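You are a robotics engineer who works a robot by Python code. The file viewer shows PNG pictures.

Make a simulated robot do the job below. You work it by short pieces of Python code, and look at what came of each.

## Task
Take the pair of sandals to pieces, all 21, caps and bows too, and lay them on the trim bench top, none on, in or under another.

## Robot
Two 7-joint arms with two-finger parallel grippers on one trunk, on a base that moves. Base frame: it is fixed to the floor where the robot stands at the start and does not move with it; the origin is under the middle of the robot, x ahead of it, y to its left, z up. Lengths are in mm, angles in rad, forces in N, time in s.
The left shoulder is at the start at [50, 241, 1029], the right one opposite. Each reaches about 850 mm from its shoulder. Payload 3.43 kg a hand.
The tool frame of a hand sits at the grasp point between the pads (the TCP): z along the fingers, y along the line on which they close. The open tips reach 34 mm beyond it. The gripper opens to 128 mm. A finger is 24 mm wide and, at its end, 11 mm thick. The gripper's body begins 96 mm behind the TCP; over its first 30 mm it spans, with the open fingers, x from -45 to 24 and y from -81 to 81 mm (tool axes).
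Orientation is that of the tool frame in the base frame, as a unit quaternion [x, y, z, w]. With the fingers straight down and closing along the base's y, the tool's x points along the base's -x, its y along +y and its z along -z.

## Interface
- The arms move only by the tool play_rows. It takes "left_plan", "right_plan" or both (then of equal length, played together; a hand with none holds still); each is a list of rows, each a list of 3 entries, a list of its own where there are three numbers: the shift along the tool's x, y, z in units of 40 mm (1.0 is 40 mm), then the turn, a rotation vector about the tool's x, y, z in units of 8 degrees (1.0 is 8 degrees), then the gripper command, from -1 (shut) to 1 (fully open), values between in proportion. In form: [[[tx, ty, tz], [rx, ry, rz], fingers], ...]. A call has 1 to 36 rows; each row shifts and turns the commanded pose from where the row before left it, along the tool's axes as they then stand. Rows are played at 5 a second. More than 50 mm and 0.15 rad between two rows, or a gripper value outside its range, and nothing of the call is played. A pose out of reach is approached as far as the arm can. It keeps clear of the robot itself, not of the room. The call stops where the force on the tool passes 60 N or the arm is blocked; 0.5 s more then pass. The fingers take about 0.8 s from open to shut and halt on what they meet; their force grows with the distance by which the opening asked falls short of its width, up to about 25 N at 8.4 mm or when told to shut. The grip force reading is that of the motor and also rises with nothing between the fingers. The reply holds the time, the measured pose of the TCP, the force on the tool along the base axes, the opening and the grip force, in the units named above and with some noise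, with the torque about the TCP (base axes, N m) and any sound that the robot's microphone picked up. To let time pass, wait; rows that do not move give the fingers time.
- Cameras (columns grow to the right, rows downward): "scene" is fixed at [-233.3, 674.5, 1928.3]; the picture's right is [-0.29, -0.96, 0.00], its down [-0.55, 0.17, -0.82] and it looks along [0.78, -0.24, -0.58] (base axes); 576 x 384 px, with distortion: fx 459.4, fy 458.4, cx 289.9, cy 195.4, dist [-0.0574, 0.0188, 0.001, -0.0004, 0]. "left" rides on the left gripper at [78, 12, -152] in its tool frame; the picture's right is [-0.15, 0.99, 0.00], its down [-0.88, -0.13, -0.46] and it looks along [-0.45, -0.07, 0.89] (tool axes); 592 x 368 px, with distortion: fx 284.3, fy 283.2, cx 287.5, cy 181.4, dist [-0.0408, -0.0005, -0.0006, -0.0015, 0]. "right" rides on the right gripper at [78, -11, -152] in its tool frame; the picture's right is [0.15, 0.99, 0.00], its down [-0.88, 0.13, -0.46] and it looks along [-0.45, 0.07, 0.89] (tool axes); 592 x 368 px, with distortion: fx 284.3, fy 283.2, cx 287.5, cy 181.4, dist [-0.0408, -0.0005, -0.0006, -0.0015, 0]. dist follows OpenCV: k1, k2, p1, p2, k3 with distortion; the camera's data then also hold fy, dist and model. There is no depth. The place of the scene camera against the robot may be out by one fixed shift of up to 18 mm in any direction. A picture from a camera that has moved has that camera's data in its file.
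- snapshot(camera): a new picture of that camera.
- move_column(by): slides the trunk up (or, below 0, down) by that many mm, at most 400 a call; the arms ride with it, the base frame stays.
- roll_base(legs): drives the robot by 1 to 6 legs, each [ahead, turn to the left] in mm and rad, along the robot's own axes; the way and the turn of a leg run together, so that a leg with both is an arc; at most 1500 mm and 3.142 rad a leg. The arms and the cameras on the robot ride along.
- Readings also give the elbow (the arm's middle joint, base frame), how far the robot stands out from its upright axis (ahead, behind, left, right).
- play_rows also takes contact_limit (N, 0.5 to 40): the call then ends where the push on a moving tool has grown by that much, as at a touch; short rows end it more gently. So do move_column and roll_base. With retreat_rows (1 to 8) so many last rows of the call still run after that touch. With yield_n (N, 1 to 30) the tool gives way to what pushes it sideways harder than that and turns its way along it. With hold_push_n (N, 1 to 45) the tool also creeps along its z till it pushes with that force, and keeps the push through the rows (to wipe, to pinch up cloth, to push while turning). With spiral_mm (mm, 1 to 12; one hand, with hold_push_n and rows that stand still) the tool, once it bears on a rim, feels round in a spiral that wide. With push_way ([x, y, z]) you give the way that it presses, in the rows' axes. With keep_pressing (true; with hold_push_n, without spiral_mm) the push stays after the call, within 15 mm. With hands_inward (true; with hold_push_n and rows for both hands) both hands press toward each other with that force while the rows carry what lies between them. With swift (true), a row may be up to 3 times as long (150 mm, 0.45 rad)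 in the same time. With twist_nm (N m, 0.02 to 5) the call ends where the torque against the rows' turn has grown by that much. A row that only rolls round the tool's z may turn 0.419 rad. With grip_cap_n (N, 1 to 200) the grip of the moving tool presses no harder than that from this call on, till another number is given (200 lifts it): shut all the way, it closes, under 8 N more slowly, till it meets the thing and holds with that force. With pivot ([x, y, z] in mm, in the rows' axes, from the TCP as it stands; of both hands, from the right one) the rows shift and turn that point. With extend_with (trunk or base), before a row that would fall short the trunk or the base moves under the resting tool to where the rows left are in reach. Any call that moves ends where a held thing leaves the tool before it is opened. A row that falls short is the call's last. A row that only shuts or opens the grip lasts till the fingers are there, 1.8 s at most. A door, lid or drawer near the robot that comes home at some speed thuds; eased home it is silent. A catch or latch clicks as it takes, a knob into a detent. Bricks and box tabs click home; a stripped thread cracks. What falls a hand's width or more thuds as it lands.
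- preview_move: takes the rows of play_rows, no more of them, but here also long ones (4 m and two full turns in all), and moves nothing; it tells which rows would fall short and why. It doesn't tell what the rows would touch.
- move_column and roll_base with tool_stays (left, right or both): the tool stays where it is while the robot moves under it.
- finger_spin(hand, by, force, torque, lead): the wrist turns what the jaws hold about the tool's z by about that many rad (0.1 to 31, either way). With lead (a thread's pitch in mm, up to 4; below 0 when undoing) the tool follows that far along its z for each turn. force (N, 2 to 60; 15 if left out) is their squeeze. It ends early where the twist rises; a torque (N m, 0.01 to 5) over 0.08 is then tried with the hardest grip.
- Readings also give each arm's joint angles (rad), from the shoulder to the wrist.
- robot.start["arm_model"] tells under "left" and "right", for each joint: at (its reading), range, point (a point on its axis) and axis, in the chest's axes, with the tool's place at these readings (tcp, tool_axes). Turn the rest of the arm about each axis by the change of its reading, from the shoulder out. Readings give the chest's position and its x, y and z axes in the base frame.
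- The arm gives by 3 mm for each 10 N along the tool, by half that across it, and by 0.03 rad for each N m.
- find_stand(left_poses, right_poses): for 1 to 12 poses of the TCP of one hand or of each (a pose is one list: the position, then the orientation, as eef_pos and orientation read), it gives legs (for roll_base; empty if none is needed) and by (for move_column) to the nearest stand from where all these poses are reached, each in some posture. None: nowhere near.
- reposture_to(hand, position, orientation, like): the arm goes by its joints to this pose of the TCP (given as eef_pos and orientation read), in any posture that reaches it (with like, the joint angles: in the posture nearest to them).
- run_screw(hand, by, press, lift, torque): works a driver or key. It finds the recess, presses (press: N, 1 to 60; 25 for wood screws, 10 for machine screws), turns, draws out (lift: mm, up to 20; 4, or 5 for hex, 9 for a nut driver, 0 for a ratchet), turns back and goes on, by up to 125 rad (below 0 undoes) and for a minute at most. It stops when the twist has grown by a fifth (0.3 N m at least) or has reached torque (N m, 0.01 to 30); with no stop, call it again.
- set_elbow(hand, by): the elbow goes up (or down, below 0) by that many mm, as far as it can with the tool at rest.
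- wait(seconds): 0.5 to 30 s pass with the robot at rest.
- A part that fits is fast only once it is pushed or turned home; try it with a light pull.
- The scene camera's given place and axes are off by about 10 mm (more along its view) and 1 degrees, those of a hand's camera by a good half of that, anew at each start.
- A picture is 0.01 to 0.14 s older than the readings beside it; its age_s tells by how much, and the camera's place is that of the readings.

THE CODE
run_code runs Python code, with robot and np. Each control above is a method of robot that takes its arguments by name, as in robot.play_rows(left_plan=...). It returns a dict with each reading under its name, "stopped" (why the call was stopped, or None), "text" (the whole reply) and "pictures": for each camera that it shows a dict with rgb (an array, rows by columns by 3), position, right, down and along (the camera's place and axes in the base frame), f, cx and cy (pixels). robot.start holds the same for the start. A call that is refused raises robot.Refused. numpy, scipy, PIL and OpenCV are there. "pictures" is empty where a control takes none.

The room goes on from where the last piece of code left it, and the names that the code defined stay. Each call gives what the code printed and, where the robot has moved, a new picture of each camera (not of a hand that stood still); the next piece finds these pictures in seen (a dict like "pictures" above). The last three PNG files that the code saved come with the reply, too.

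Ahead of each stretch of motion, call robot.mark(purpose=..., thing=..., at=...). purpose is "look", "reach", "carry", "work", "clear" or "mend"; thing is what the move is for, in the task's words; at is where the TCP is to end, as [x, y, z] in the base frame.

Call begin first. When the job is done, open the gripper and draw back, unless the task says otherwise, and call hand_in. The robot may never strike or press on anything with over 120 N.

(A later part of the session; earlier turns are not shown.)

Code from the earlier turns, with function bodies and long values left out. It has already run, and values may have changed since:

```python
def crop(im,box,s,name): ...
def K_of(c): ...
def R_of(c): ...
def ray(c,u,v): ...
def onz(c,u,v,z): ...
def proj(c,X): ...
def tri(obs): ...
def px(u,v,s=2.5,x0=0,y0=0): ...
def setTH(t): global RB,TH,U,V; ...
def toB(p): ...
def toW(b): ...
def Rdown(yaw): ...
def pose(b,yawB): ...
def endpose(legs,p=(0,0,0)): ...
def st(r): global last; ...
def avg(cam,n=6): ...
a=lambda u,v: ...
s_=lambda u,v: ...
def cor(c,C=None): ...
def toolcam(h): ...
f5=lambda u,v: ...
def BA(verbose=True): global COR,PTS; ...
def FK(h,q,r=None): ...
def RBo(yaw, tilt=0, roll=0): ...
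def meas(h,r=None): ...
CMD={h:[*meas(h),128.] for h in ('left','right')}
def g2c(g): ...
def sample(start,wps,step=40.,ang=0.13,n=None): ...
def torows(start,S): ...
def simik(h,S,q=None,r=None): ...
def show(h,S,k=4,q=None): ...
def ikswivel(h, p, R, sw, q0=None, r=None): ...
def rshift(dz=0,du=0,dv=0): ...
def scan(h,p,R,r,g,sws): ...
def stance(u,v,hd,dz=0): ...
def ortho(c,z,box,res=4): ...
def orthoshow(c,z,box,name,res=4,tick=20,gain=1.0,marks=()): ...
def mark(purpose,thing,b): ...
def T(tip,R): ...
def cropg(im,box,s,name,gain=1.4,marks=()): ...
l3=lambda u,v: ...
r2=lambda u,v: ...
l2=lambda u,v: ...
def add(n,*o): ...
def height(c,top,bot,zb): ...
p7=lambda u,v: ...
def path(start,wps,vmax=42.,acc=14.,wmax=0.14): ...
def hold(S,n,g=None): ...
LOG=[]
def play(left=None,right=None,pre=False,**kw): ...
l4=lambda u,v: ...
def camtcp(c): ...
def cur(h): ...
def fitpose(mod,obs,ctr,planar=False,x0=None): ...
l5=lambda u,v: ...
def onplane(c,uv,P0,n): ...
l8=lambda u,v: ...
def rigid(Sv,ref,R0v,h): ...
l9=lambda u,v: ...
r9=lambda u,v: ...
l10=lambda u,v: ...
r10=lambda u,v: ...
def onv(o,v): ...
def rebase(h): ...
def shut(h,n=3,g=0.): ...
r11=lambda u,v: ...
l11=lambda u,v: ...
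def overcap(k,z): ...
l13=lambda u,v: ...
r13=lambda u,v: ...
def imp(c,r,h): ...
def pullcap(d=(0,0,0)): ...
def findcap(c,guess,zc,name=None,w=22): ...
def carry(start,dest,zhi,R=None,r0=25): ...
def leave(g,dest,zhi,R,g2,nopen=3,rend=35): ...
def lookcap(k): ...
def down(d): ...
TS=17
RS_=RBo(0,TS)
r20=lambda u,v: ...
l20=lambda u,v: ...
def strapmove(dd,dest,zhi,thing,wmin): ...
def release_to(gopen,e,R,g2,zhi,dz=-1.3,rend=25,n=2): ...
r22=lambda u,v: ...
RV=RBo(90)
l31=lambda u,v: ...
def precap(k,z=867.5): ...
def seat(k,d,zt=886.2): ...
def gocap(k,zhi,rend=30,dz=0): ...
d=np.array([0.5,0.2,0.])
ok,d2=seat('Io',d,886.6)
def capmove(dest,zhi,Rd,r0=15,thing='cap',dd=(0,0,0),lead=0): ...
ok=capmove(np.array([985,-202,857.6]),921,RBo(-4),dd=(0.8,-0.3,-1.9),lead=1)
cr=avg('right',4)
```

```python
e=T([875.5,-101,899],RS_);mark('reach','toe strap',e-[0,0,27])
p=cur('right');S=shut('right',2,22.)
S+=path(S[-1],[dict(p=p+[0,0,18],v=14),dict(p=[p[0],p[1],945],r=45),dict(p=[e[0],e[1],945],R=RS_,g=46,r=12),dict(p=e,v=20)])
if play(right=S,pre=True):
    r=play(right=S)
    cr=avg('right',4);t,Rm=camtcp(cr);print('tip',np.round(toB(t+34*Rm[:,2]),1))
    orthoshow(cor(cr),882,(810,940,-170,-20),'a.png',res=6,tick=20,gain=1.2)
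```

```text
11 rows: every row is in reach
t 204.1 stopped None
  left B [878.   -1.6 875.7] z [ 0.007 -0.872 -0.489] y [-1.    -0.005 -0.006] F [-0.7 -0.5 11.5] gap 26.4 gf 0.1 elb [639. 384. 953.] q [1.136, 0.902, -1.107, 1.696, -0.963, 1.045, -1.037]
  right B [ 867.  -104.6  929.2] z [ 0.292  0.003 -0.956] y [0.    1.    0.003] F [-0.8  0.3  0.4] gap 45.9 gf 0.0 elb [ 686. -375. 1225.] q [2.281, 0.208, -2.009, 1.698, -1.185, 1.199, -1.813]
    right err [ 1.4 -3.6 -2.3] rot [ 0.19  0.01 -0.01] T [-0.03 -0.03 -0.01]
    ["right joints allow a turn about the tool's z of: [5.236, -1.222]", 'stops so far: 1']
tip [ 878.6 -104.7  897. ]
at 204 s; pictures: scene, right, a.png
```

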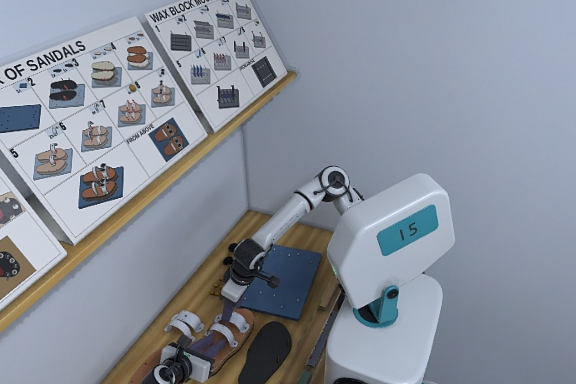

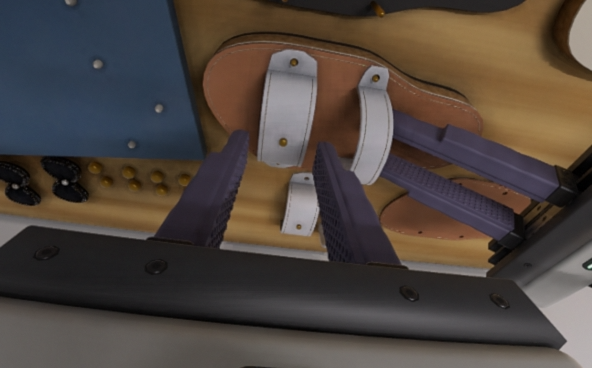

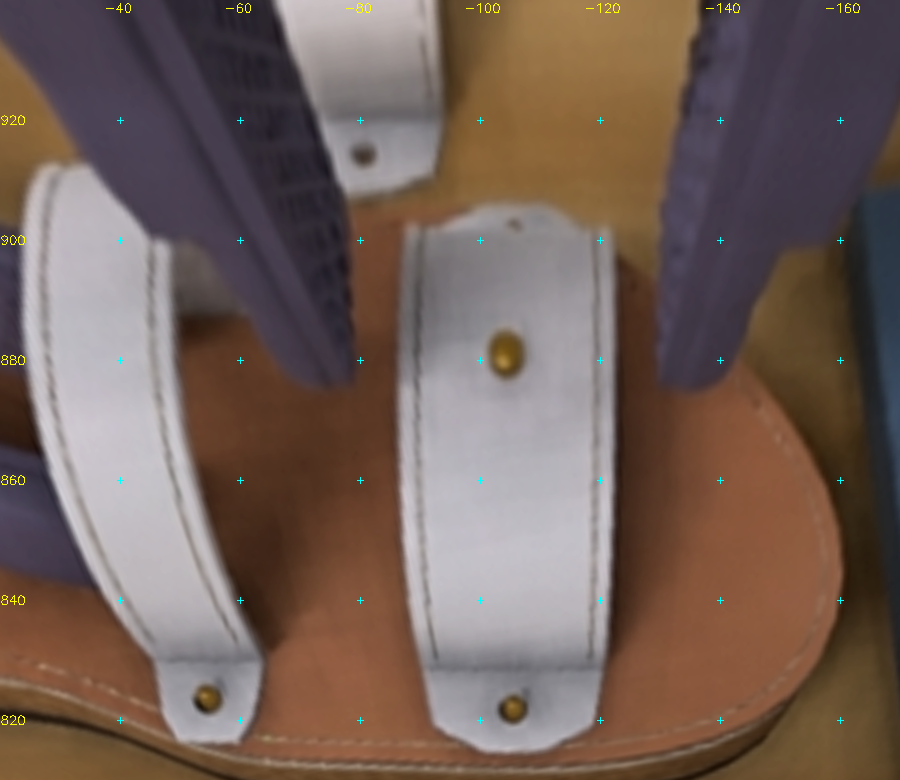

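```python
ok=strapmove(np.array([0.3,0.,-26.7]),[1017,-157.5],24,'toe strap',28);print(ok)
```

```text
t 206.1 stopped None
  left B [877.9  -1.5 875.7] z [ 0.007 -0.872 -0.489] y [-1.    -0.005 -0.006] F [ 0.2  0.4 11.1] gap 26.4 gf 0.0 elb [639. 384. 953.] q [1.136, 0.902, -1.107, 1.696, -0.965, 1.045, -1.037]
  right B [ 867.3 -105.4  903.8] z [ 0.293  0.005 -0.956] y [-0.002  1.     0.005] F [ 0.6  0.2 -0.5] gap 35.3 gf 25.2 elb [ 696. -373. 1214.] q [2.243, 0.202, -2.037, 1.726, -1.234, 1.15, -1.777]
    right err [ 1.4 -4.4 -1. ] rot [ 0.28 -0.02  0.11] T [-0.02 -0.04 -0.02]
    ["right joints allow a turn about the tool's z of: [5.236, -1.222]", 'stops so far: 1']
t 207.0 stopped None
  left B [877.9  -1.5 875.7] z [ 0.007 -0.872 -0.489] y [-1.    -0.005 -0.006] F [-0.2 -0.7 11.7] gap 26.4 gf 0.0 elb [639. 384. 953.] q [1.136, 0.902, -1.107, 1.696, -0.965, 1.045, -1.037]
  right B [ 865.4 -105.7  916.7] z [ 0.293  0.005 -0.956] y [-0.     1.     0.005] F [-0.1  0.4 -0.1] gap 35.3 gf 25.3 elb [ 687. -380. 1219.] q [2.264, 0.213, -2.014, 1.719, -1.211, 1.182, -1.792]
    right err [-0.4 -4.7 -2.1] rot [ 0.29 -0.03  0.  ] T [ 0.   -0.05  0.01]
    ["right joints allow a turn about the tool's z of: [5.236, -1.222]", 'stops so far: 1']
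9 rows: every row is in reach
t 209.3 stopped None
  left B [878.   -1.4 875.7] z [ 0.007 -0.872 -0.489] y [-1.    -0.005 -0.006] F [ 0.1  0.8 12.1] gap 26.4 gf 0.1 elb [639. 384. 953.] q [1.138, 0.902, -1.107, 1.698, -0.963, 1.045, -1.035]
  right B [1009.4 -159.7  877.9] z [ 0.293  0.005 -0.956] y [-0.     1.     0.005] F [ 0.2 -0.4 -0.4] gap 35.3 gf 24.6 elb [ 728. -372. 1151.] q [2.011, 0.19, -2.089, 1.21, -1.239, 1.169, -2.225]
    right err [ 2.3 -2.2 -0.6] rot [ 0.29 -0.03  0.  ] T [-0.02 -0.01 -0.01]
    ["right joints allow a turn about the tool's z of: [5.411, -0.698]", 'stops so far: 1']
True
at 209 s; pictures: scene, right
```

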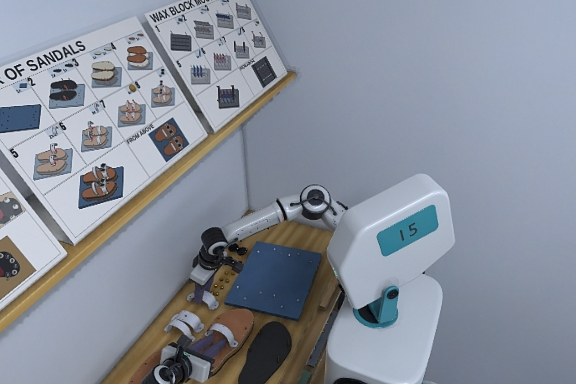

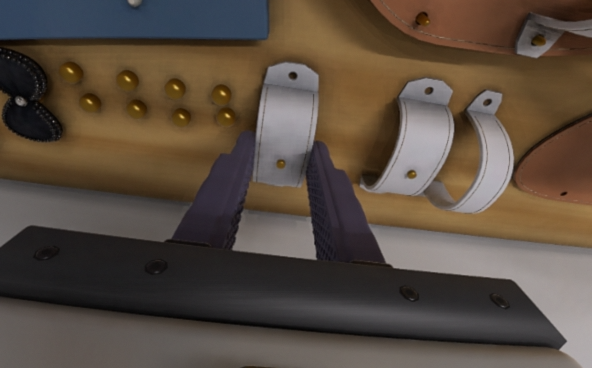

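```python
e=T([875.5,-41.5,915],RS_);mark('reach','instep strap',e-[0,0,22])
S=release_to(48,e,RS_,34,960,dz=-2.0,rend=12)
if play(right=S,pre=True):
    r=play(right=S)
    cr=avg('right',4);t,Rm=camtcp(cr);print('tip',np.round(toB(t+34*Rm[:,2]),1))
    orthoshow(cor(cr),901,(810,940,-120,30),'a.png',res=6,tick=20,gain=1.2)
```

```text
13 rows: every row is in reach
t 213.1 stopped None
  left B [878.   -1.6 875.7] z [ 0.007 -0.872 -0.489] y [-1.    -0.005 -0.006] F [ 0.4 -0.7 11.8] gap 26.4 gf 0.1 elb [639. 384. 953.] q [1.136, 0.902, -1.107, 1.696, -0.965, 1.045, -1.035]
  right B [867.6 -43.  945.9] z [ 0.293  0.005 -0.956] y [0.002 1.    0.005] F [0.2 0.3 0.1] gap 34.4 gf 0.1 elb [ 688. -321. 1226.] q [2.267, 0.033, -1.951, 1.504, -1.122, 1.258, -1.815]
    right err [ 2.  -1.5 -1.6] rot [ 0.31 -0.04 -0.1 ] T [ 0.01 -0.04  0.  ]
    ["right joints allow a turn about the tool's z of: [3.665, -1.222]", 'stops so far: 1']
tip [879.  -43.8 914.1]
at 213 s; pictures: scene, right, a.png
```

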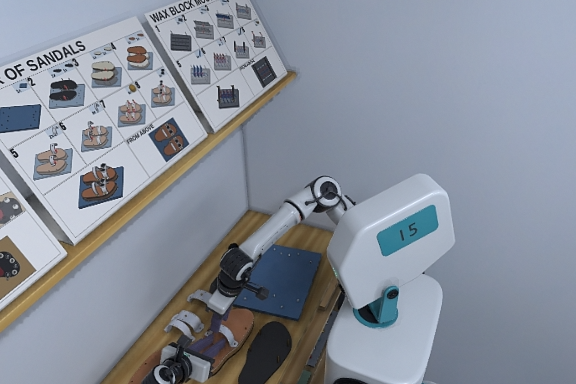

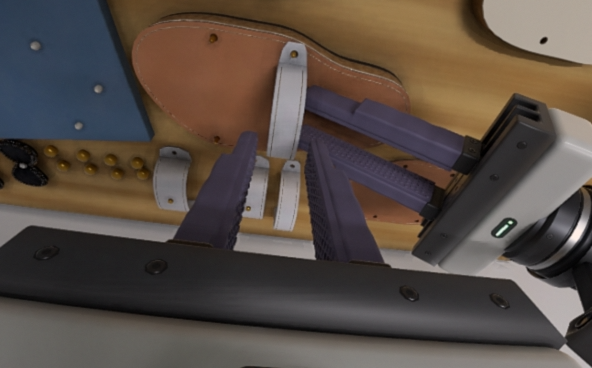

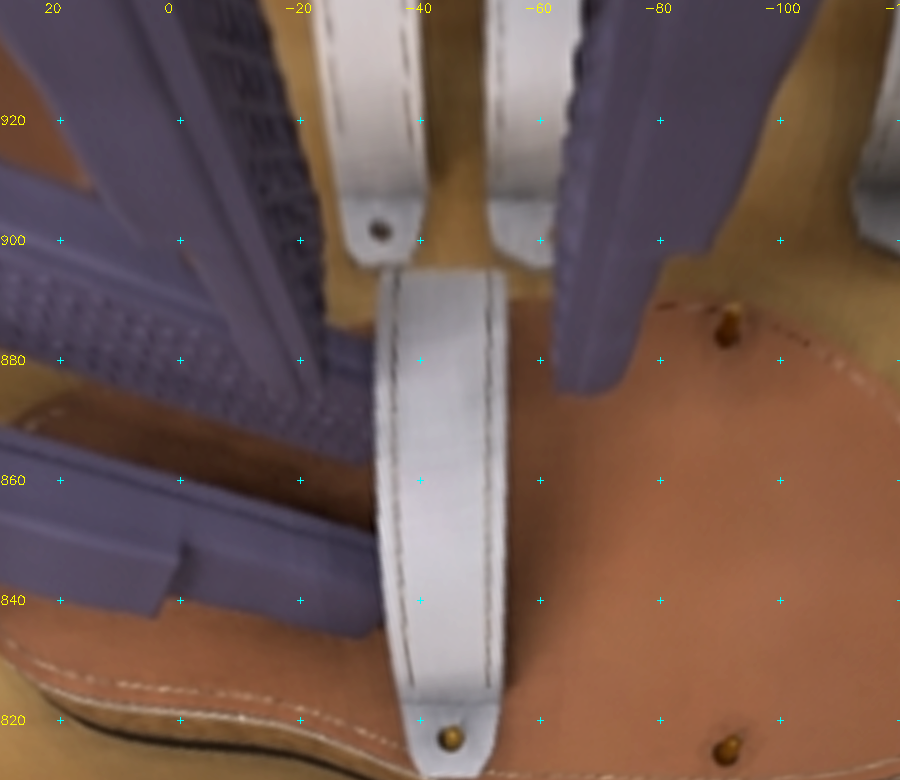

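```python
p=cur('right');R=CMD['right'][1];g=p+[0,0,-21.8]
mark('reach','instep strap',g)
SR=path(CMD['right'],[dict(p=g,v=10)]);SR+=[(SR[-1][0],R,0.)]*3
pl=cur('left')
SL=path(CMD['left'],[dict(p=pl+[0,0,9],v=8,r=3),dict(p=pl+[0,45,31],v=20)])
r=play(left=SL,right=SR)
ok=r['stopped'] is None and r['right_finger_gap']>18
if ok:
    e=np.array([1017-34*np.sin(np.radians(TS)),-111.5,g[2]-27.3]);mark('carry','instep strap',e)
    r=play(right=path(CMD['right'],[dict(p=g+[0,0,14],v=6)]))
    ok=r['stopped'] is None and abs(r['right_contact_force'][2])<2.5
print(ok)
```

```text
t 214.6 stopped None
  left B [875.1  43.7 900.5] z [ 0.004 -0.864 -0.504] y [-1.    -0.004 -0.002] F [-0.2  0.9  0.2] gap 26.4 gf 0.1 elb [622. 405. 966.] q [1.164, 0.986, -1.056, 1.681, -0.902, 1.161, -1.058]
  right B [867.3 -44.7 924.3] z [ 0.288  0.003 -0.958] y [0.001 1.    0.003] F [-0.2 -0.3  0.1] gap 21.8 gf 25.3 elb [ 697. -320. 1220.] q [2.241, 0.026, -1.972, 1.536, -1.154, 1.22, -1.784]
    left err [-1.9 -2.3  1.9] rot [ 0.29 -0.13  0.21] T [-0.01 -0.01 -0.02]
    right err [ 1.7 -3.2 -1.4] rot [ 0.19  0.28 -0.06] T [0.   0.01 0.  ]
    ["left joints allow a turn about the tool's z of: [2.094, -4.712]", "right joints allow a turn about the tool's z of: [3.491, -1.222]", 'stops so far: 1']
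t 215.5 stopped None
  left B [875.   43.8 900.2] z [ 0.003 -0.864 -0.504] y [-1.    -0.003 -0.001] F [-0.4 -0.  -0.3] gap 26.4 gf 0.1 elb [622. 405. 966.] q [1.162, 0.986, -1.056, 1.681, -0.902, 1.159, -1.059]
  right B [867.2 -44.1 937.5] z [ 0.288  0.003 -0.958] y [0.003 1.    0.004] F [ 0.6 -0.  -0.5] gap 21.8 gf 25.4 elb [ 692. -318. 1224.] q [2.269, 0.026, -1.969, 1.517, -1.121, 1.237, -1.806]
    right err [ 1.6 -2.6 -2.2] rot [ 0.2   0.28 -0.16] T [-0.   -0.01  0.  ]
    ["right joints allow a turn about the tool's z of: [3.665, -1.222]", 'stops so far: 1']
True
at 216 s; pictures: scene, right, left
```

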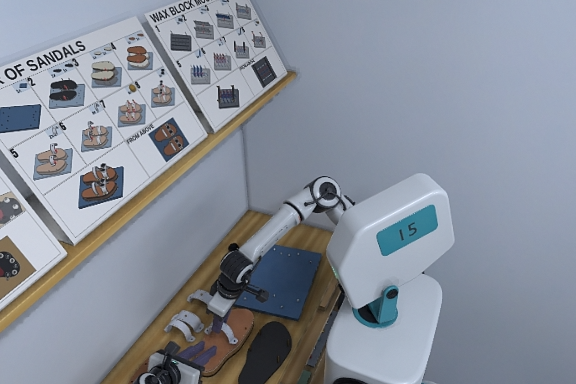

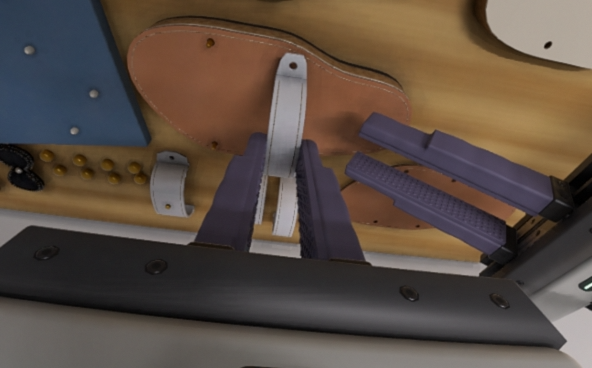

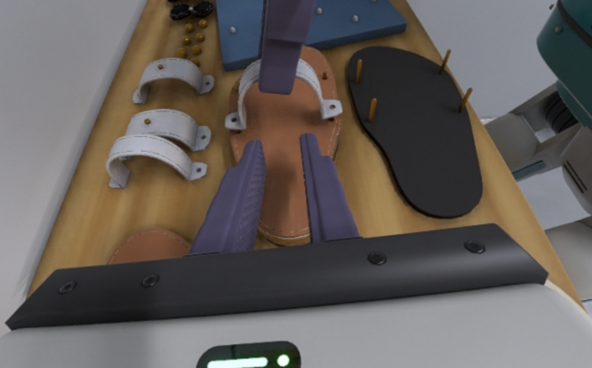

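```python
S=path(CMD['right'],[dict(p=g+[0,0,26],r=10,v=25),dict(p=[e[0],e[1],g[2]+26],r=25),dict(p=e+[0,0,9],v=25),dict(p=e,v=6)])
if play(right=S,pre=True): r=play(right=S)
```

```text
10 rows: every row is in reach
t 218.5 stopped None
  left B [874.9  43.7 900.2] z [ 0.004 -0.864 -0.504] y [-1.    -0.004 -0.002] F [ 1.1 -0.3 -0.9] gap 26.4 gf 0.0 elb [624. 403. 967.] q [1.162, 0.986, -1.056, 1.681, -0.902, 1.159, -1.059]
  right B [1009.7 -115.   897.1] z [ 0.297  0.001 -0.955] y [0.001 1.    0.001] F [-0.6  0.4  0.2] gap 21.8 gf 24.9 elb [ 736. -331. 1157.] q [2.012, 0.065, -2.051, 1.082, -1.208, 1.234, -2.22]
    right err [ 2.6 -3.5 -1.3] rot [ 0.05 -0.3  -0.03] T [ 0.03 -0.    0.  ]
    ["right joints allow a turn about the tool's z of: [5.411, -0.698]", 'stops so far: 1']
at 219 s; pictures: scene, right
```

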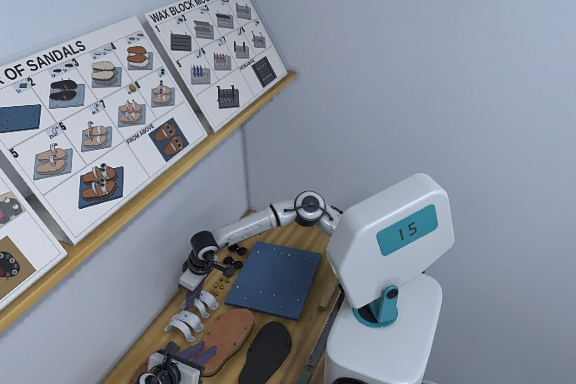

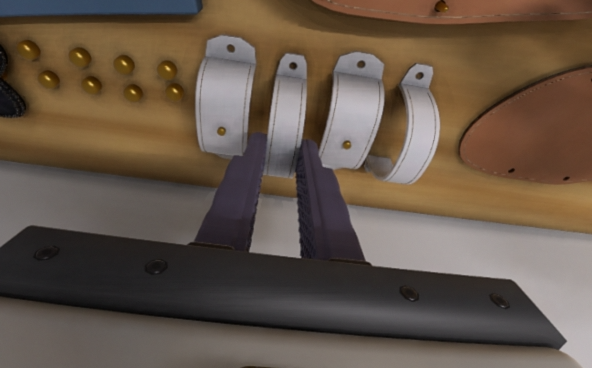

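```python
for i,l in enumerate(LOG[41:59]):
    print(i+41,l['time_s'],np.round(toB(l['left_eef_pos']),1),l['left_finger_gap'],np.round(toB(l['left_contact_force']),1),l['left_joint angles'],l['stopped'] and l['stopped'][:30])
park=np.array([822,-272,1118.])
p=cur('right')+[0,0,-1];R0_=CMD['right'][1]
SR=[(toW(p),R0_,0.)]+[(toW(p),R0_,32.)]*2
SR+=path(SR[-1],[dict(p=p+[0,0,18],v=14),dict(p=p+[-10,-10,70],r=35),dict(p=park,R=RBo(0),g=54)])
eL=np.array([877,-69,903.])
SL=path(CMD['left'],[dict(p=[877,30,935],R=RBo(-90,25,180),g=60,r=30),dict(p=[877,-69,925],R=RV,g=88,r=18),dict(p=eL,v=18)])
print(len(SR),len(SL))
SL=[tuple(CMD['left'])]*3+SL
play(left=SL,right=SR,pre=True);q=show('left',SL,3);show('right',SR,3)
for dest in ([876,460,856],[850,460,856],[760,445,856]):
    S=path(SL[-1],[dict(p=[dest[0],dest[1],905],r=40),dict(p=dest)]);print(dest);show('left',S,4,q)
```

```text
41 112.2 [744.4  94.  934.1] 88.2 [-0.  -0.3  0.3] [1.801, 0.84, -1.337, 2.122, -1.215, 1.826, -0.227] None
42 116.2 [740.2 -74.8 903.2] 88.2 [-0.5  0.4 -0.3] [1.798, 0.29, -1.44, 1.901, -1.299, 1.679, 0.068] None
43 117.7 [734.7 -76.4 882.4] 87.8 [-0.8  0.9 10.3] [1.766, 0.29, -1.47, 1.936, -1.339, 1.648, 0.093] None
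44 118.5 [734.9 -75.7 879.3] 118.8 [-0.3 -0.8 -0.2] [1.763, 0.29, -1.475, 1.939, -1.344, 1.644, 0.094] None
45 120.0 [735.  -75.5 879.4] 109.8 [-0.5 -0.7  0. ] [1.763, 0.29, -1.475, 1.939, -1.344, 1.642, 0.094] None
46 121.2 [735.1 -76.3 895.4] 109.8 [ 0.1 -0.1 -1.1] [1.787, 0.284, -1.449, 1.92, -1.312, 1.667, 0.089] None
47 125.2 [991.  139.5 858.4] 109.8 [-0.4 -0.3 -0.1] [1.653, 0.494, -1.499, 1.054, -1.562, 1.702, -1.009] None
48 126.6 [990.5 140.6 854.2] 109.8 [-1.   0.2  0.2] [1.644, 0.497, -1.501, 1.061, -1.564, 1.693, -1.004] stopped in row 5 (left hand): 
49 130.8 [735.3 -76.5 892.9] 122.7 [ 0.8 -0.1 -0.5] [1.745, 0.279, -1.422, 1.918, -1.34, 1.696, 0.098] None
50 133.5 [736.9 -76.  868.1] 109.6 [0.5 0.  0.2] [1.702, 0.288, -1.463, 1.946, -1.395, 1.66, 0.103] None
51 135.0 [745.9 -77.7 876.4] 109.6 [-0.6  0.2 -0.6] [1.714, 0.284, -1.45, 1.904, -1.382, 1.677, 0.072] None
52 139.0 [746.7 184.8 863.5] 109.6 [ 0.9 -0.1 -1.3] [1.599, 1.173, -1.358, 2.215, -1.414, 1.758, -0.511] None
53 143.7 [ 892.1 -201.   882. ] 121.5 [ 0.1 -0.3 -0.1] [1.346, 0.433, -1.363, 1.627, -1.386, 0.709, -0.447] None
54 145.4 [ 906.5 -317.1  867.1] 120.8 [ 0.2 -0.6 -0.2] [1.351, 0.072, -1.407, 1.286, -1.45, 0.653, -0.431] None
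55 147.2 [ 905.8 -317.   886. ] 108.9 [-0.5  0.1 -2.7] [1.408, 0.077, -1.421, 1.302, -1.424, 0.661, -0.394] None
56 150.4 [874.6 -34.  860.5] 108.9 [-0.4 -0.3 -2.7] [1.155, 0.834, -1.164, 1.705, -1.025, 0.991, -0.983] None
57 151.5 [876.3 -33.7 853.1] 108.9 [ 0.1  1.  -3.1] [1.141, 0.831, -1.168, 1.7, -1.03, 0.984, -0.997] None
58 152.3 [875.8 -33.5 851.5] 108.9 [0.1 0.1 0.5] [1.136, 0.829, -1.166, 1.696, -1.028, 0.983, -1.004] None
14 11
14 rows: every row is in reach
   2 [877.  46. 899.] [ 1.16  0.98 -1.05  1.67 -0.9   1.17 -1.08] 0.0 [622. 402. 967.]
   5 [877.  39. 914.] [ 1.37  0.91 -1.15  1.69 -1.1   1.3  -0.82] 0.0 [ 651.  387. 1001.]
   8 [877.  17. 933.] [ 1.64  0.66 -1.28  1.63 -1.29  1.57 -0.55] 0.0 [ 703.  330. 1055.]
   11 [877. -62. 924.] [ 1.77  0.24 -1.45  1.39 -1.39  1.75 -0.39] 0.0 [ 747.  208. 1097.]
   13 [877. -69. 903.] [ 1.75  0.21 -1.48  1.38 -1.42  1.73 -0.38] 0.2 [ 750.  199. 1089.]
   2 [1007. -111.  897.] [ 2.01  0.06 -2.05  1.08 -1.21  1.24 -2.22] 0.0 [ 733. -328. 1157.]
   5 [ 997. -121.  955.] [ 2.1   0.09 -2.01  1.08 -1.16  1.33 -2.25] 0.1 [ 720. -337. 1183.]
   8 [ 925. -183. 1029.] [ 2.28  0.3  -1.95  1.28 -1.03  1.54 -2.27] 0.0 [ 681. -402. 1224.]
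   11 [ 847. -251. 1097.] [ 2.44  0.49 -1.9   1.37 -0.89  1.8  -2.3 ] 0.0 [ 636. -456. 1244.]
   13 [ 822. -272. 1118.] [ 2.48  0.53 -1.9   1.38 -0.84  1.89 -2.31] 0.2 [ 622. -470. 1247.]
[876, 460, 856]
   3 [877.  57. 903.] [ 1.74  0.57 -1.47  1.61 -1.42  1.76 -0.51] 0.0 [ 716.  304. 1080.]
   7 [876. 223. 904.] [ 1.74  0.95 -1.46  1.63 -1.46  1.81 -0.87] 0.0 [ 641.  395. 1067.]
   11 [876. 390. 905.] [ 1.75  1.15 -1.48  1.35 -1.55  1.84 -1.37] 0.0 [ 589.  429. 1060.]
   15 [876. 460. 856.] [ 1.67  1.19 -1.51  1.18 -1.59  1.72 -1.59] 0.2 [ 580.  435. 1047.]
[850, 460, 856]
   3 [871.  57. 903.] [ 1.74  0.58 -1.46  1.63 -1.41  1.76 -0.49] 0.0 [ 714.  307. 1080.]
   7 [862. 223. 904.] [ 1.74  0.99 -1.45  1.7  -1.44  1.81 -0.84] 0.0 [ 632.  402. 1066.]
   11 [854. 390. 905.] [ 1.75  1.23 -1.46  1.46 -1.54  1.85 -1.33] 0.0 [ 569.  439. 1057.]
   15 [850. 460. 856.] [ 1.67  1.29 -1.51  1.31 -1.59  1.73 -1.55] 0.2 [ 553.  446. 1044.]
[760, 445, 856]
   3 [849.  53. 903.] [ 1.74  0.6  -1.45  1.73 -1.4   1.76 -0.42] 0.0 [ 710.  313. 1080.]
   7 [812. 215. 904.] [ 1.74  1.09 -1.42  1.91 -1.39  1.82 -0.72] 0.0 [ 606.  420. 1062.]
   11 [775. 377. 905.] [ 1.74  1.45 -1.41  1.8  -1.47  1.89 -1.21] 0.0 [ 502.  460. 1046.]
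   15 [760. 445. 856.] [ 1.67  1.58 -1.48  1.71 -1.55  1.76 -1.44] 0.2 [ 465.  464. 1036.]
at 219 s; pictures: scene
```

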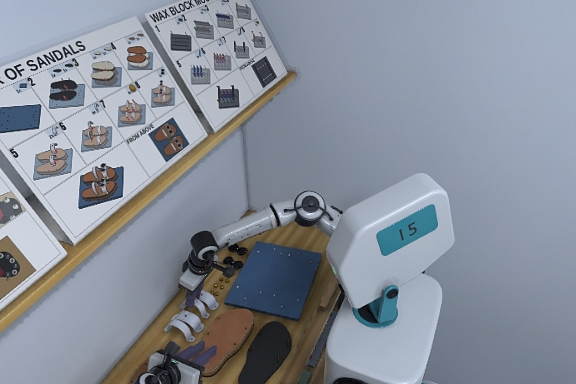

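```python
SL=[tuple(CMD['left'])]*2+SL
mark('reach','footbed',[877,-69,880])
r=play(left=SL,right=SR)
cl=avg('left',6);t,Rm=camtcp(cl);print('camtcp',np.round(toB(t),1),'cmd',cur('left'))
orthoshow(cor(cl),848.5,(780,980,-200,20),'a.png',res=4.5,tick=20,gain=1.2)
```

```text
t 222.7 stopped None
  left B [875.8 -70.8 903.6] z [-0.005  0.007 -1.   ] y [-1.    -0.     0.005] F [ 0.8 -0.1 -1. ] gap 91.2 gf 0.0 elb [ 749.  196. 1092.] q [1.756, 0.202, -1.487, 1.375, -1.412, 1.731, -0.377]
  right B [ 826.8 -275.8 1118.5] z [-0.002  0.005 -1.   ] y [-0.002  1.     0.005] F [-0.5  0.1 -0.2] gap 53.9 gf 0.1 elb [ 622. -471. 1248.] q [2.478, 0.538, -1.902, 1.365, -0.845, 1.89, -2.328]
    left err [-1.2 -1.8  0.6] rot [0.39 0.27 0.02] T [-0.   -0.01 -0.02]
    right err [ 4.8 -3.8  0.5] rot [0.3  0.12 0.12] T [-0.04 -0.01  0.01]
    ["left joints allow a turn about the tool's z of: [2.618, -3.84]", "right joints allow a turn about the tool's z of: [5.585, -0.698]", 'stops so far: 1']
camtcp [876.8 -68.8 904.6] cmd [877. -69. 903.]
at 223 s; pictures: scene, right, left, a.png
```

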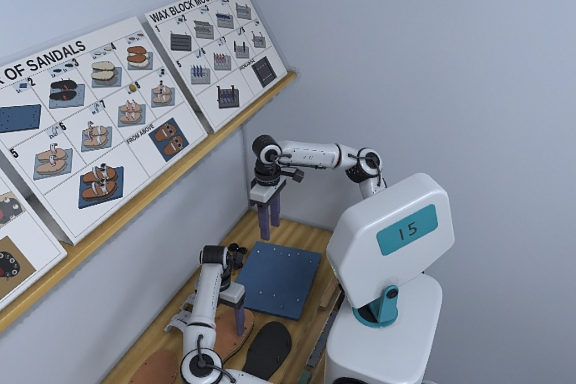

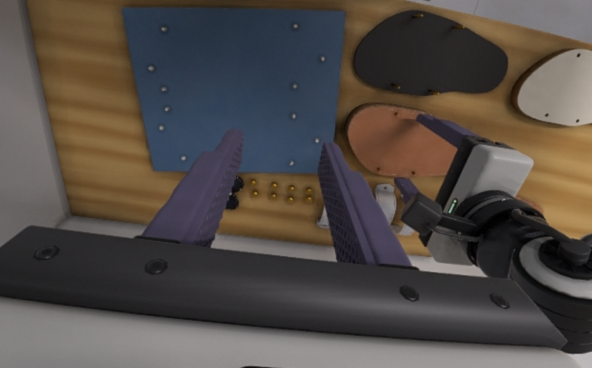

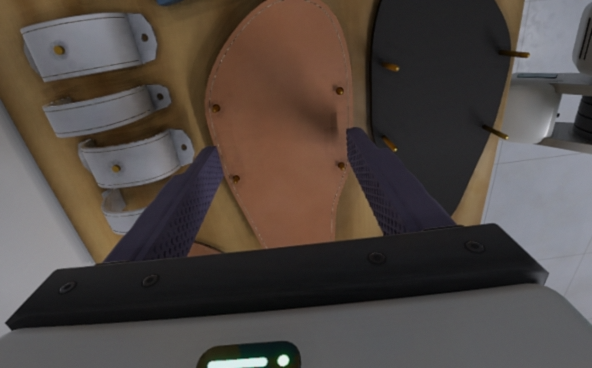

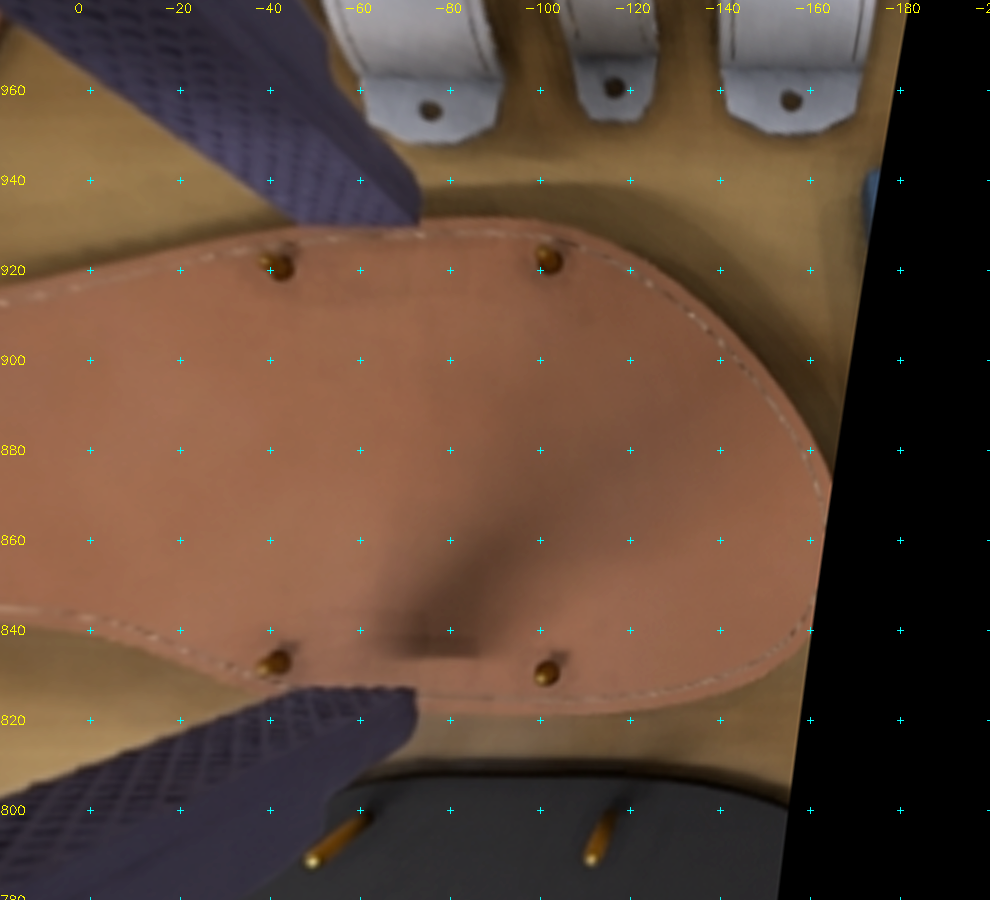

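```python
S=path(CMD['left'],[dict(p=[877.2,-68,886],v=12),dict(p=[877.2,-68,879.6],v=3)])
r=play(left=S+hold(S,1))
```

```text
t 223.9 stopped None
  left B [878.  -69.7 882.3] z [ 0.     0.004 -1.   ] y [-1.     0.002 -0.   ] F [-3.1  3.8  8.4] gap 87.7 gf 0.0 elb [ 751.  197. 1078.] q [1.721, 0.211, -1.506, 1.398, -1.442, 1.695, -0.372]
  right B [ 824.7 -277.3 1117.4] z [-0.     0.004 -1.   ] y [-0.002  1.     0.004] F [ 0.   0.4 -0.1] gap 53.9 gf 0.0 elb [ 622. -471. 1248.] q [2.478, 0.538, -1.902, 1.367, -0.845, 1.89, -2.328]
    left err [ 0.8 -1.7  2.7] rot [ 0.25 -0.03 -0.09] T [ 0.01 -0.06 -0.06]
    ["left joints allow a turn about the tool's z of: [2.618, -3.84]", 'stops so far: 1']
at 224 s; pictures: scene, left
```

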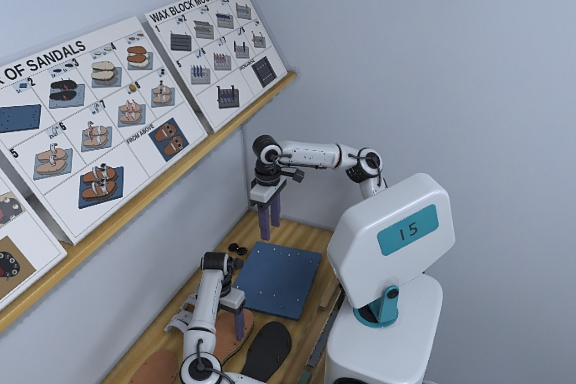

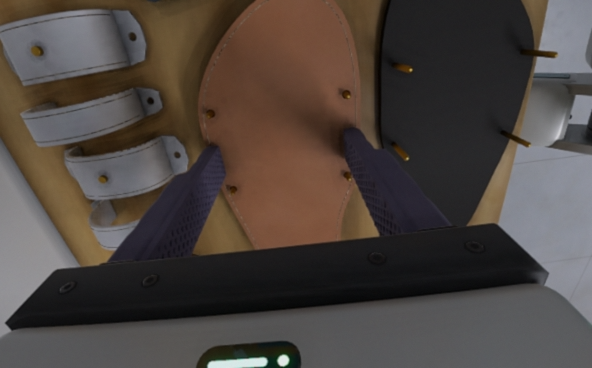

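```python
p=cur('left')+[0,0,0.4]
r=play(left=[(toW(p),RV,119.)]*3)
cl=avg('left',4);t,Rm=camtcp(cl);print('camtcp',np.round(toB(t),1),'cmd',cur('left'))
orthoshow(cor(cl),848.5,(780,980,-200,20),'a.png',res=4.5,tick=20,gain=1.2)
```

```text
t 225.7 stopped None
  left B [879.4 -68.8 882.2] z [-0.005  0.002 -1.   ] y [-1.    -0.002  0.005] F [3.9 0.1 7.1] gap 118.1 gf 0.0 elb [ 751.  198. 1082.] q [1.719, 0.213, -1.504, 1.393, -1.44, 1.695, -0.377]
  right B [ 825.2 -275.8 1117.6] z [-0.002  0.005 -1.   ] y [-0.002  1.     0.005] F [ 0.1 -0.1 -0.1] gap 53.9 gf 0.2 elb [ 622. -471. 1248.] q [2.478, 0.538, -1.902, 1.365, -0.845, 1.89, -2.328]
    left err [ 2.2 -0.8  2.2] rot [0.13 0.3  0.13] T [0.01 0.29 0.04]
    ["left joints allow a turn about the tool's z of: [2.618, -3.316]", 'stops so far: 1']
camtcp [879.8 -68.8 881.4] cmd [877.2 -68.  880. ]
at 226 s; pictures: scene, left, a.png
```

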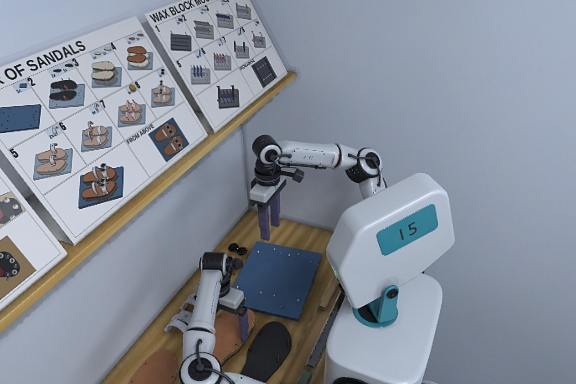

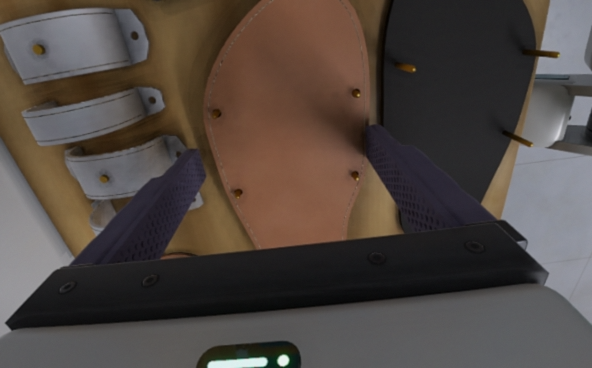

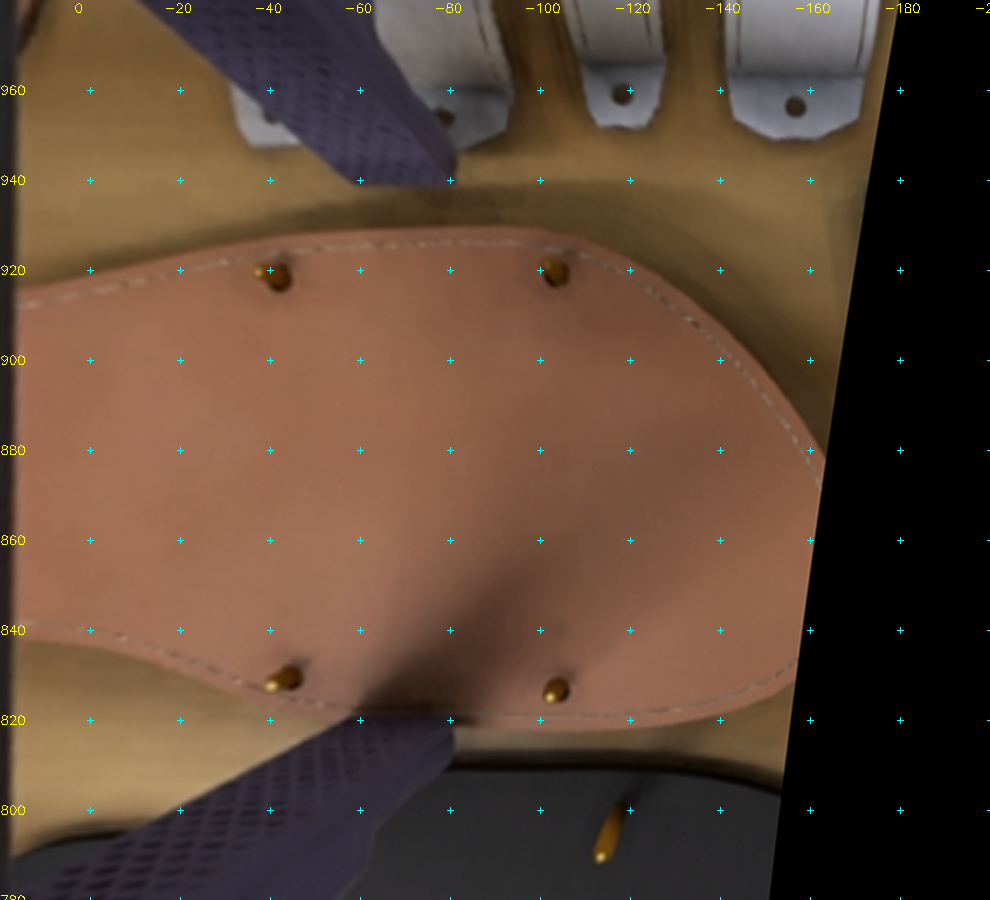

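```python
mark('mend','footbed',[874.3,-68,880])
S=path(CMD['left'],[dict(p=[876.5,-68,884.5],v=5),dict(p=[873.8,-68,884.5],v=4),dict(p=[873.8,-68,879.8],v=3)])
r=play(left=S+hold(S,1))
cl=avg('left',4);t,Rm=camtcp(cl);print('camtcp',np.round(toB(t),1),'cmd',cur('left'))
orthoshow(cor(cl),848.5,(780,980,-200,20),'a.png',res=4.5,tick=20,gain=1.2)
```

```text
t 226.8 stopped None
  left B [875.1 -68.9 879.3] z [-0.     0.006 -1.   ] y [-1. -0.  0.] F [-0.3 -0.4  0. ] gap 119.5 gf 0.1 elb [ 752.  205. 1077.] q [1.716, 0.22, -1.51, 1.419, -1.445, 1.688, -0.361]
  right B [ 825.3 -275.6 1117.7] z [-0.002  0.005 -1.   ] y [-0.002  1.     0.005] F [0.2 0.4 0.4] gap 53.9 gf 0.1 elb [ 622. -471. 1248.] q [2.478, 0.538, -1.902, 1.365, -0.845, 1.89, -2.328]
    left err [ 1.3 -0.9 -0.5] rot [0.36 0.01 0.02] T [-0.   -0.01 -0.02]
    ["left joints allow a turn about the tool's z of: [2.618, -3.316]", 'stops so far: 1']
camtcp [875.3 -68.1 879.7] cmd [873.8 -68.  879.8]
at 227 s; pictures: scene, left, a.png
```

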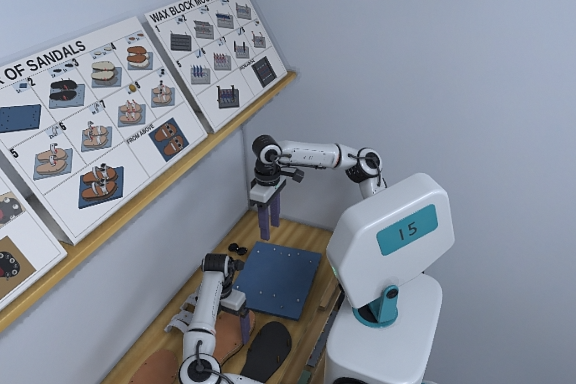

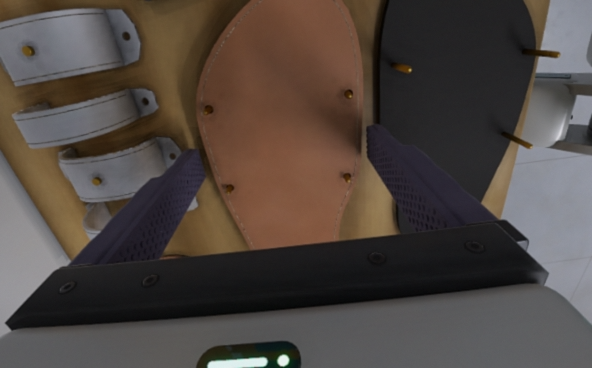

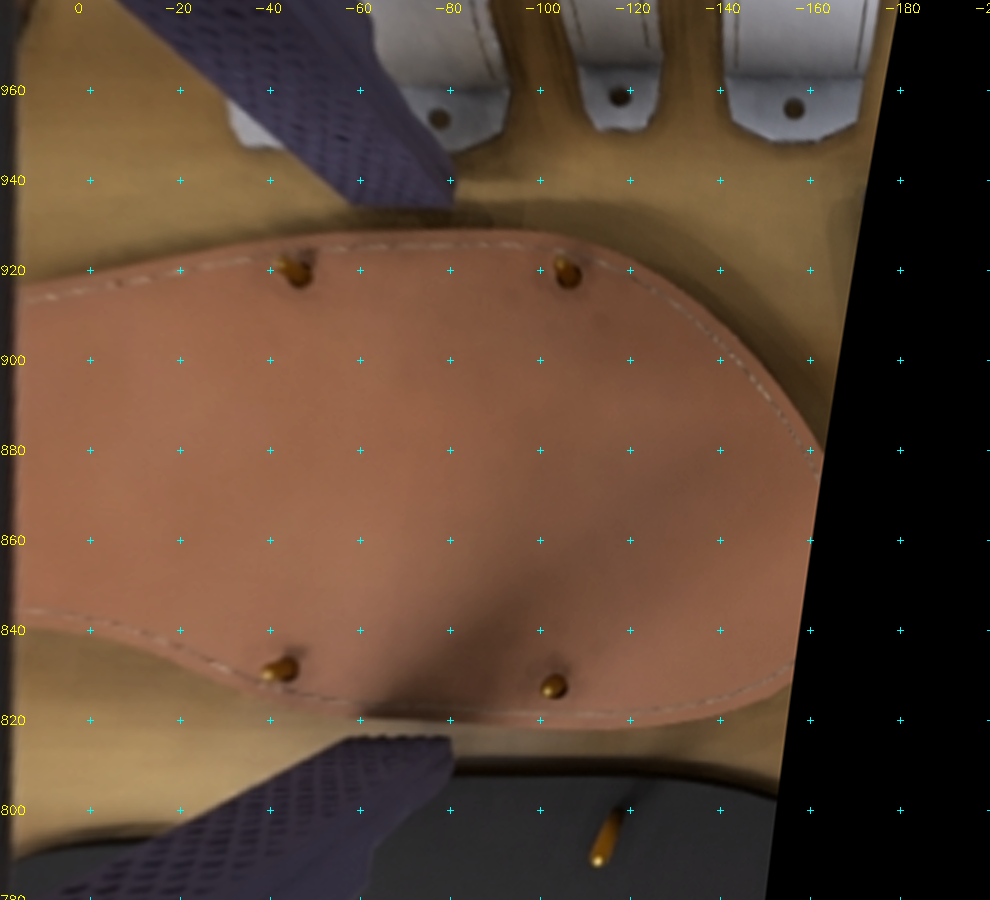

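```python
p=cur('left');mark('carry','footbed',[876,455,855])
r=play(left=shut('left',4),grip_cap_n=10)
if r['left_finger_gap']>107:
    r=play(left=path(CMD['left'],[dict(p=p+[0,0,16],v=4)]))
cr=avg('right',4);cs=avg('scene',4)
cropg(cs['rgb'],(170,250,310,384),6,'a.png',gain=1.3)
cropg(cr['rgb'],(330,70,500,200),6,'b.png',gain=1.4)
```

```text
t 228.4 stopped None
  left B [875.  -68.9 879.6] z [-0.002  0.006 -1.   ] y [-1.    -0.     0.002] F [1.4 0.8 0.1] gap 109.4 gf 8.4 elb [ 750.  203. 1080.] q [1.716, 0.22, -1.51, 1.419, -1.445, 1.689, -0.361]
  right B [ 825.4 -275.6 1117.6] z [-0.002  0.005 -1.   ] y [-0.002  1.     0.005] F [-0.6  1.4 -0.2] gap 53.9 gf 0.0 elb [ 622. -471. 1248.] q [2.478, 0.538, -1.902, 1.365, -0.845, 1.89, -2.328]
    left err [ 1.2 -0.9 -0.2] rot [0.32 0.12 0.02] T [-0.03  0.03  0.  ]
    ["left joints allow a turn about the tool's z of: [2.618, -3.316]", 'stops so far: 1']
t 229.6 stopped None
  left B [874.9 -70.3 894.9] z [-0.002  0.006 -1.   ] y [-1.    -0.     0.002] F [ 0.8 -0.1  0.5] gap 109.4 gf 8.2 elb [ 752.  196. 1086.] q [1.74, 0.211, -1.492, 1.401, -1.424, 1.714, -0.365]
  right B [ 825.4 -275.6 1117.6] z [-0.002  0.005 -1.   ] y [-0.002  1.     0.005] F [ 0.4  0.3 -0.3] gap 53.9 gf 0.2 elb [ 622. -471. 1248.] q [2.478, 0.538, -1.902, 1.365, -0.845, 1.89, -2.328]
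    left err [ 1.1 -2.3 -0.9] rot [0.32 0.12 0.02] T [ 0.01 -0.01  0.  ]
    ["left joints allow a turn about the tool's z of: [2.618, -3.84]", 'stops so far: 1']
at 230 s; pictures: scene, left, a.png, b.png
```

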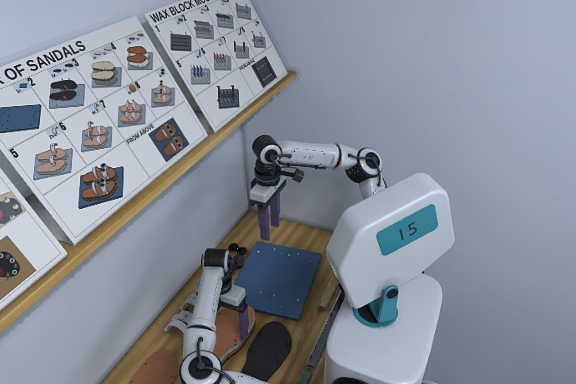

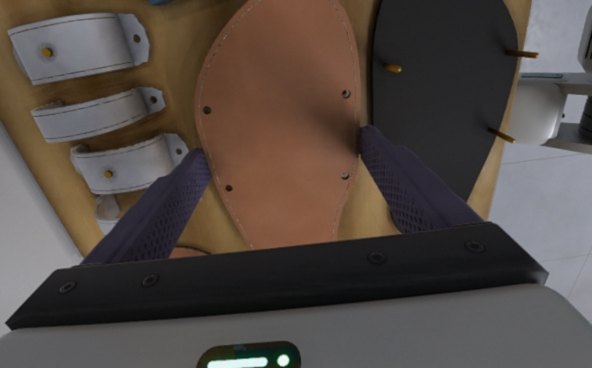

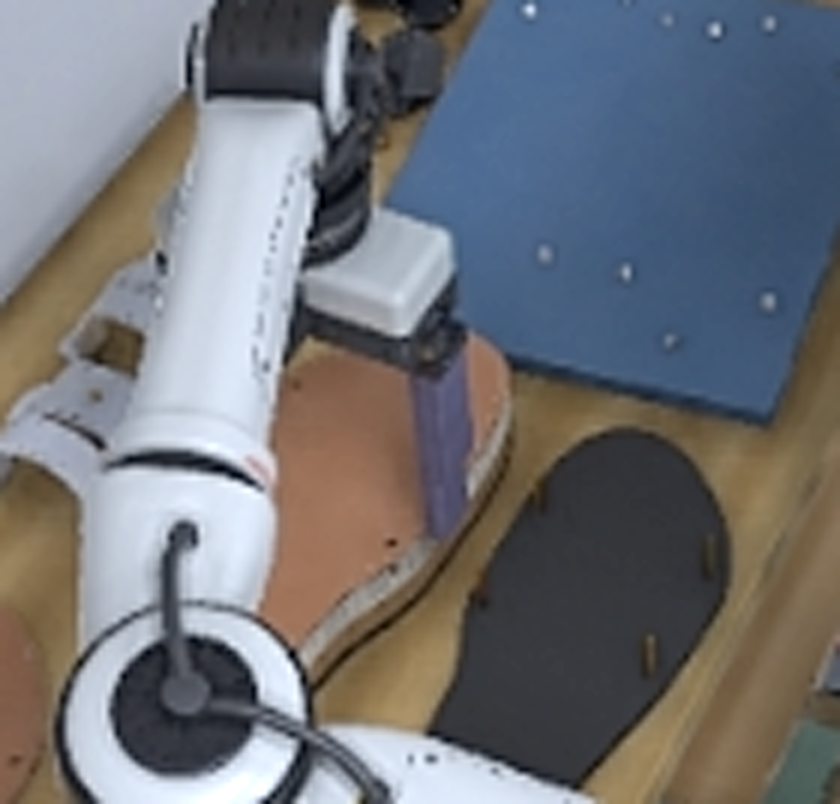

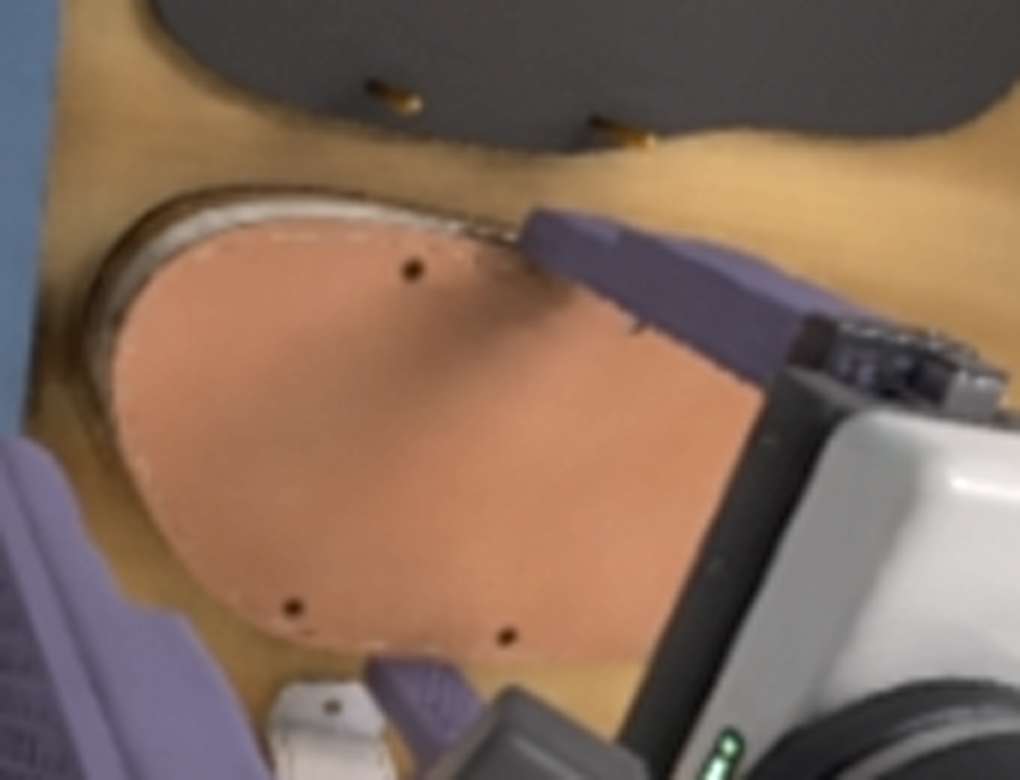

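```python
def iscam(x): return isinstance(x,dict) and 'rgb' in x and 'position' in x
cands=[]
def addc(n,c):
    try:
        P=toW([876,455,820]);d=np.dot(P-np.array(c['position']),c['along']);uv=proj(c,P)[0]
        h,w=c['rgb'].shape[:2]
        ang=np.degrees(np.arccos(d/np.linalg.norm(P-np.array(c['position']))))
        if d>0 and ang<52 and 0<uv[0]<w and 0<uv[1]<h: cands.append((n,c,uv))
    except Exception as ex: pass
for n,x in list(globals().items()):
    if iscam(x): addc(n,x)
    elif isinstance(x,dict):
        for k,y in x.items():
            if iscam(y): addc(f'{n}[{k}]',y)
            elif isinstance(y,dict):
                for k2,z in y.items():
                    if iscam(z): addc(f'{n}[{k}][{k2}]',z)
for k,c in robot.start['pictures'].items(): addc('start '+k,c)
print([(n,np.round(uv),np.round(toB(c['position']))) for n,c,uv in cands])
for (n,c,uv),fn in zip(cands[:3],['a.png','b.png','c.png']):
    cropg(c['rgb'],(0,0,c['rgb'].shape[1],c['rgb'].shape[0]),2,fn,gain=1.2,marks=[uv])
```

```text
[('L1', array([425., 221.]), array([ 510.,  230., 1287.])), ('R1', array([519., 221.]), array([ 601., -101., 1319.])), ('R1b', array([519., 221.]), array([ 601., -101., 1319.])), ('Rc', array([518., 218.]), array([ 608.,  -97., 1317.])), ('Lc', array([422., 217.]), array([ 514.,  232., 1291.])), ('R2', array([525., 211.]), array([ 626., -103., 1319.])), ('L2', array([426., 211.]), array([ 535.,  229., 1287.]))]
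at 230 s; pictures: a.png, b.png, c.png
```

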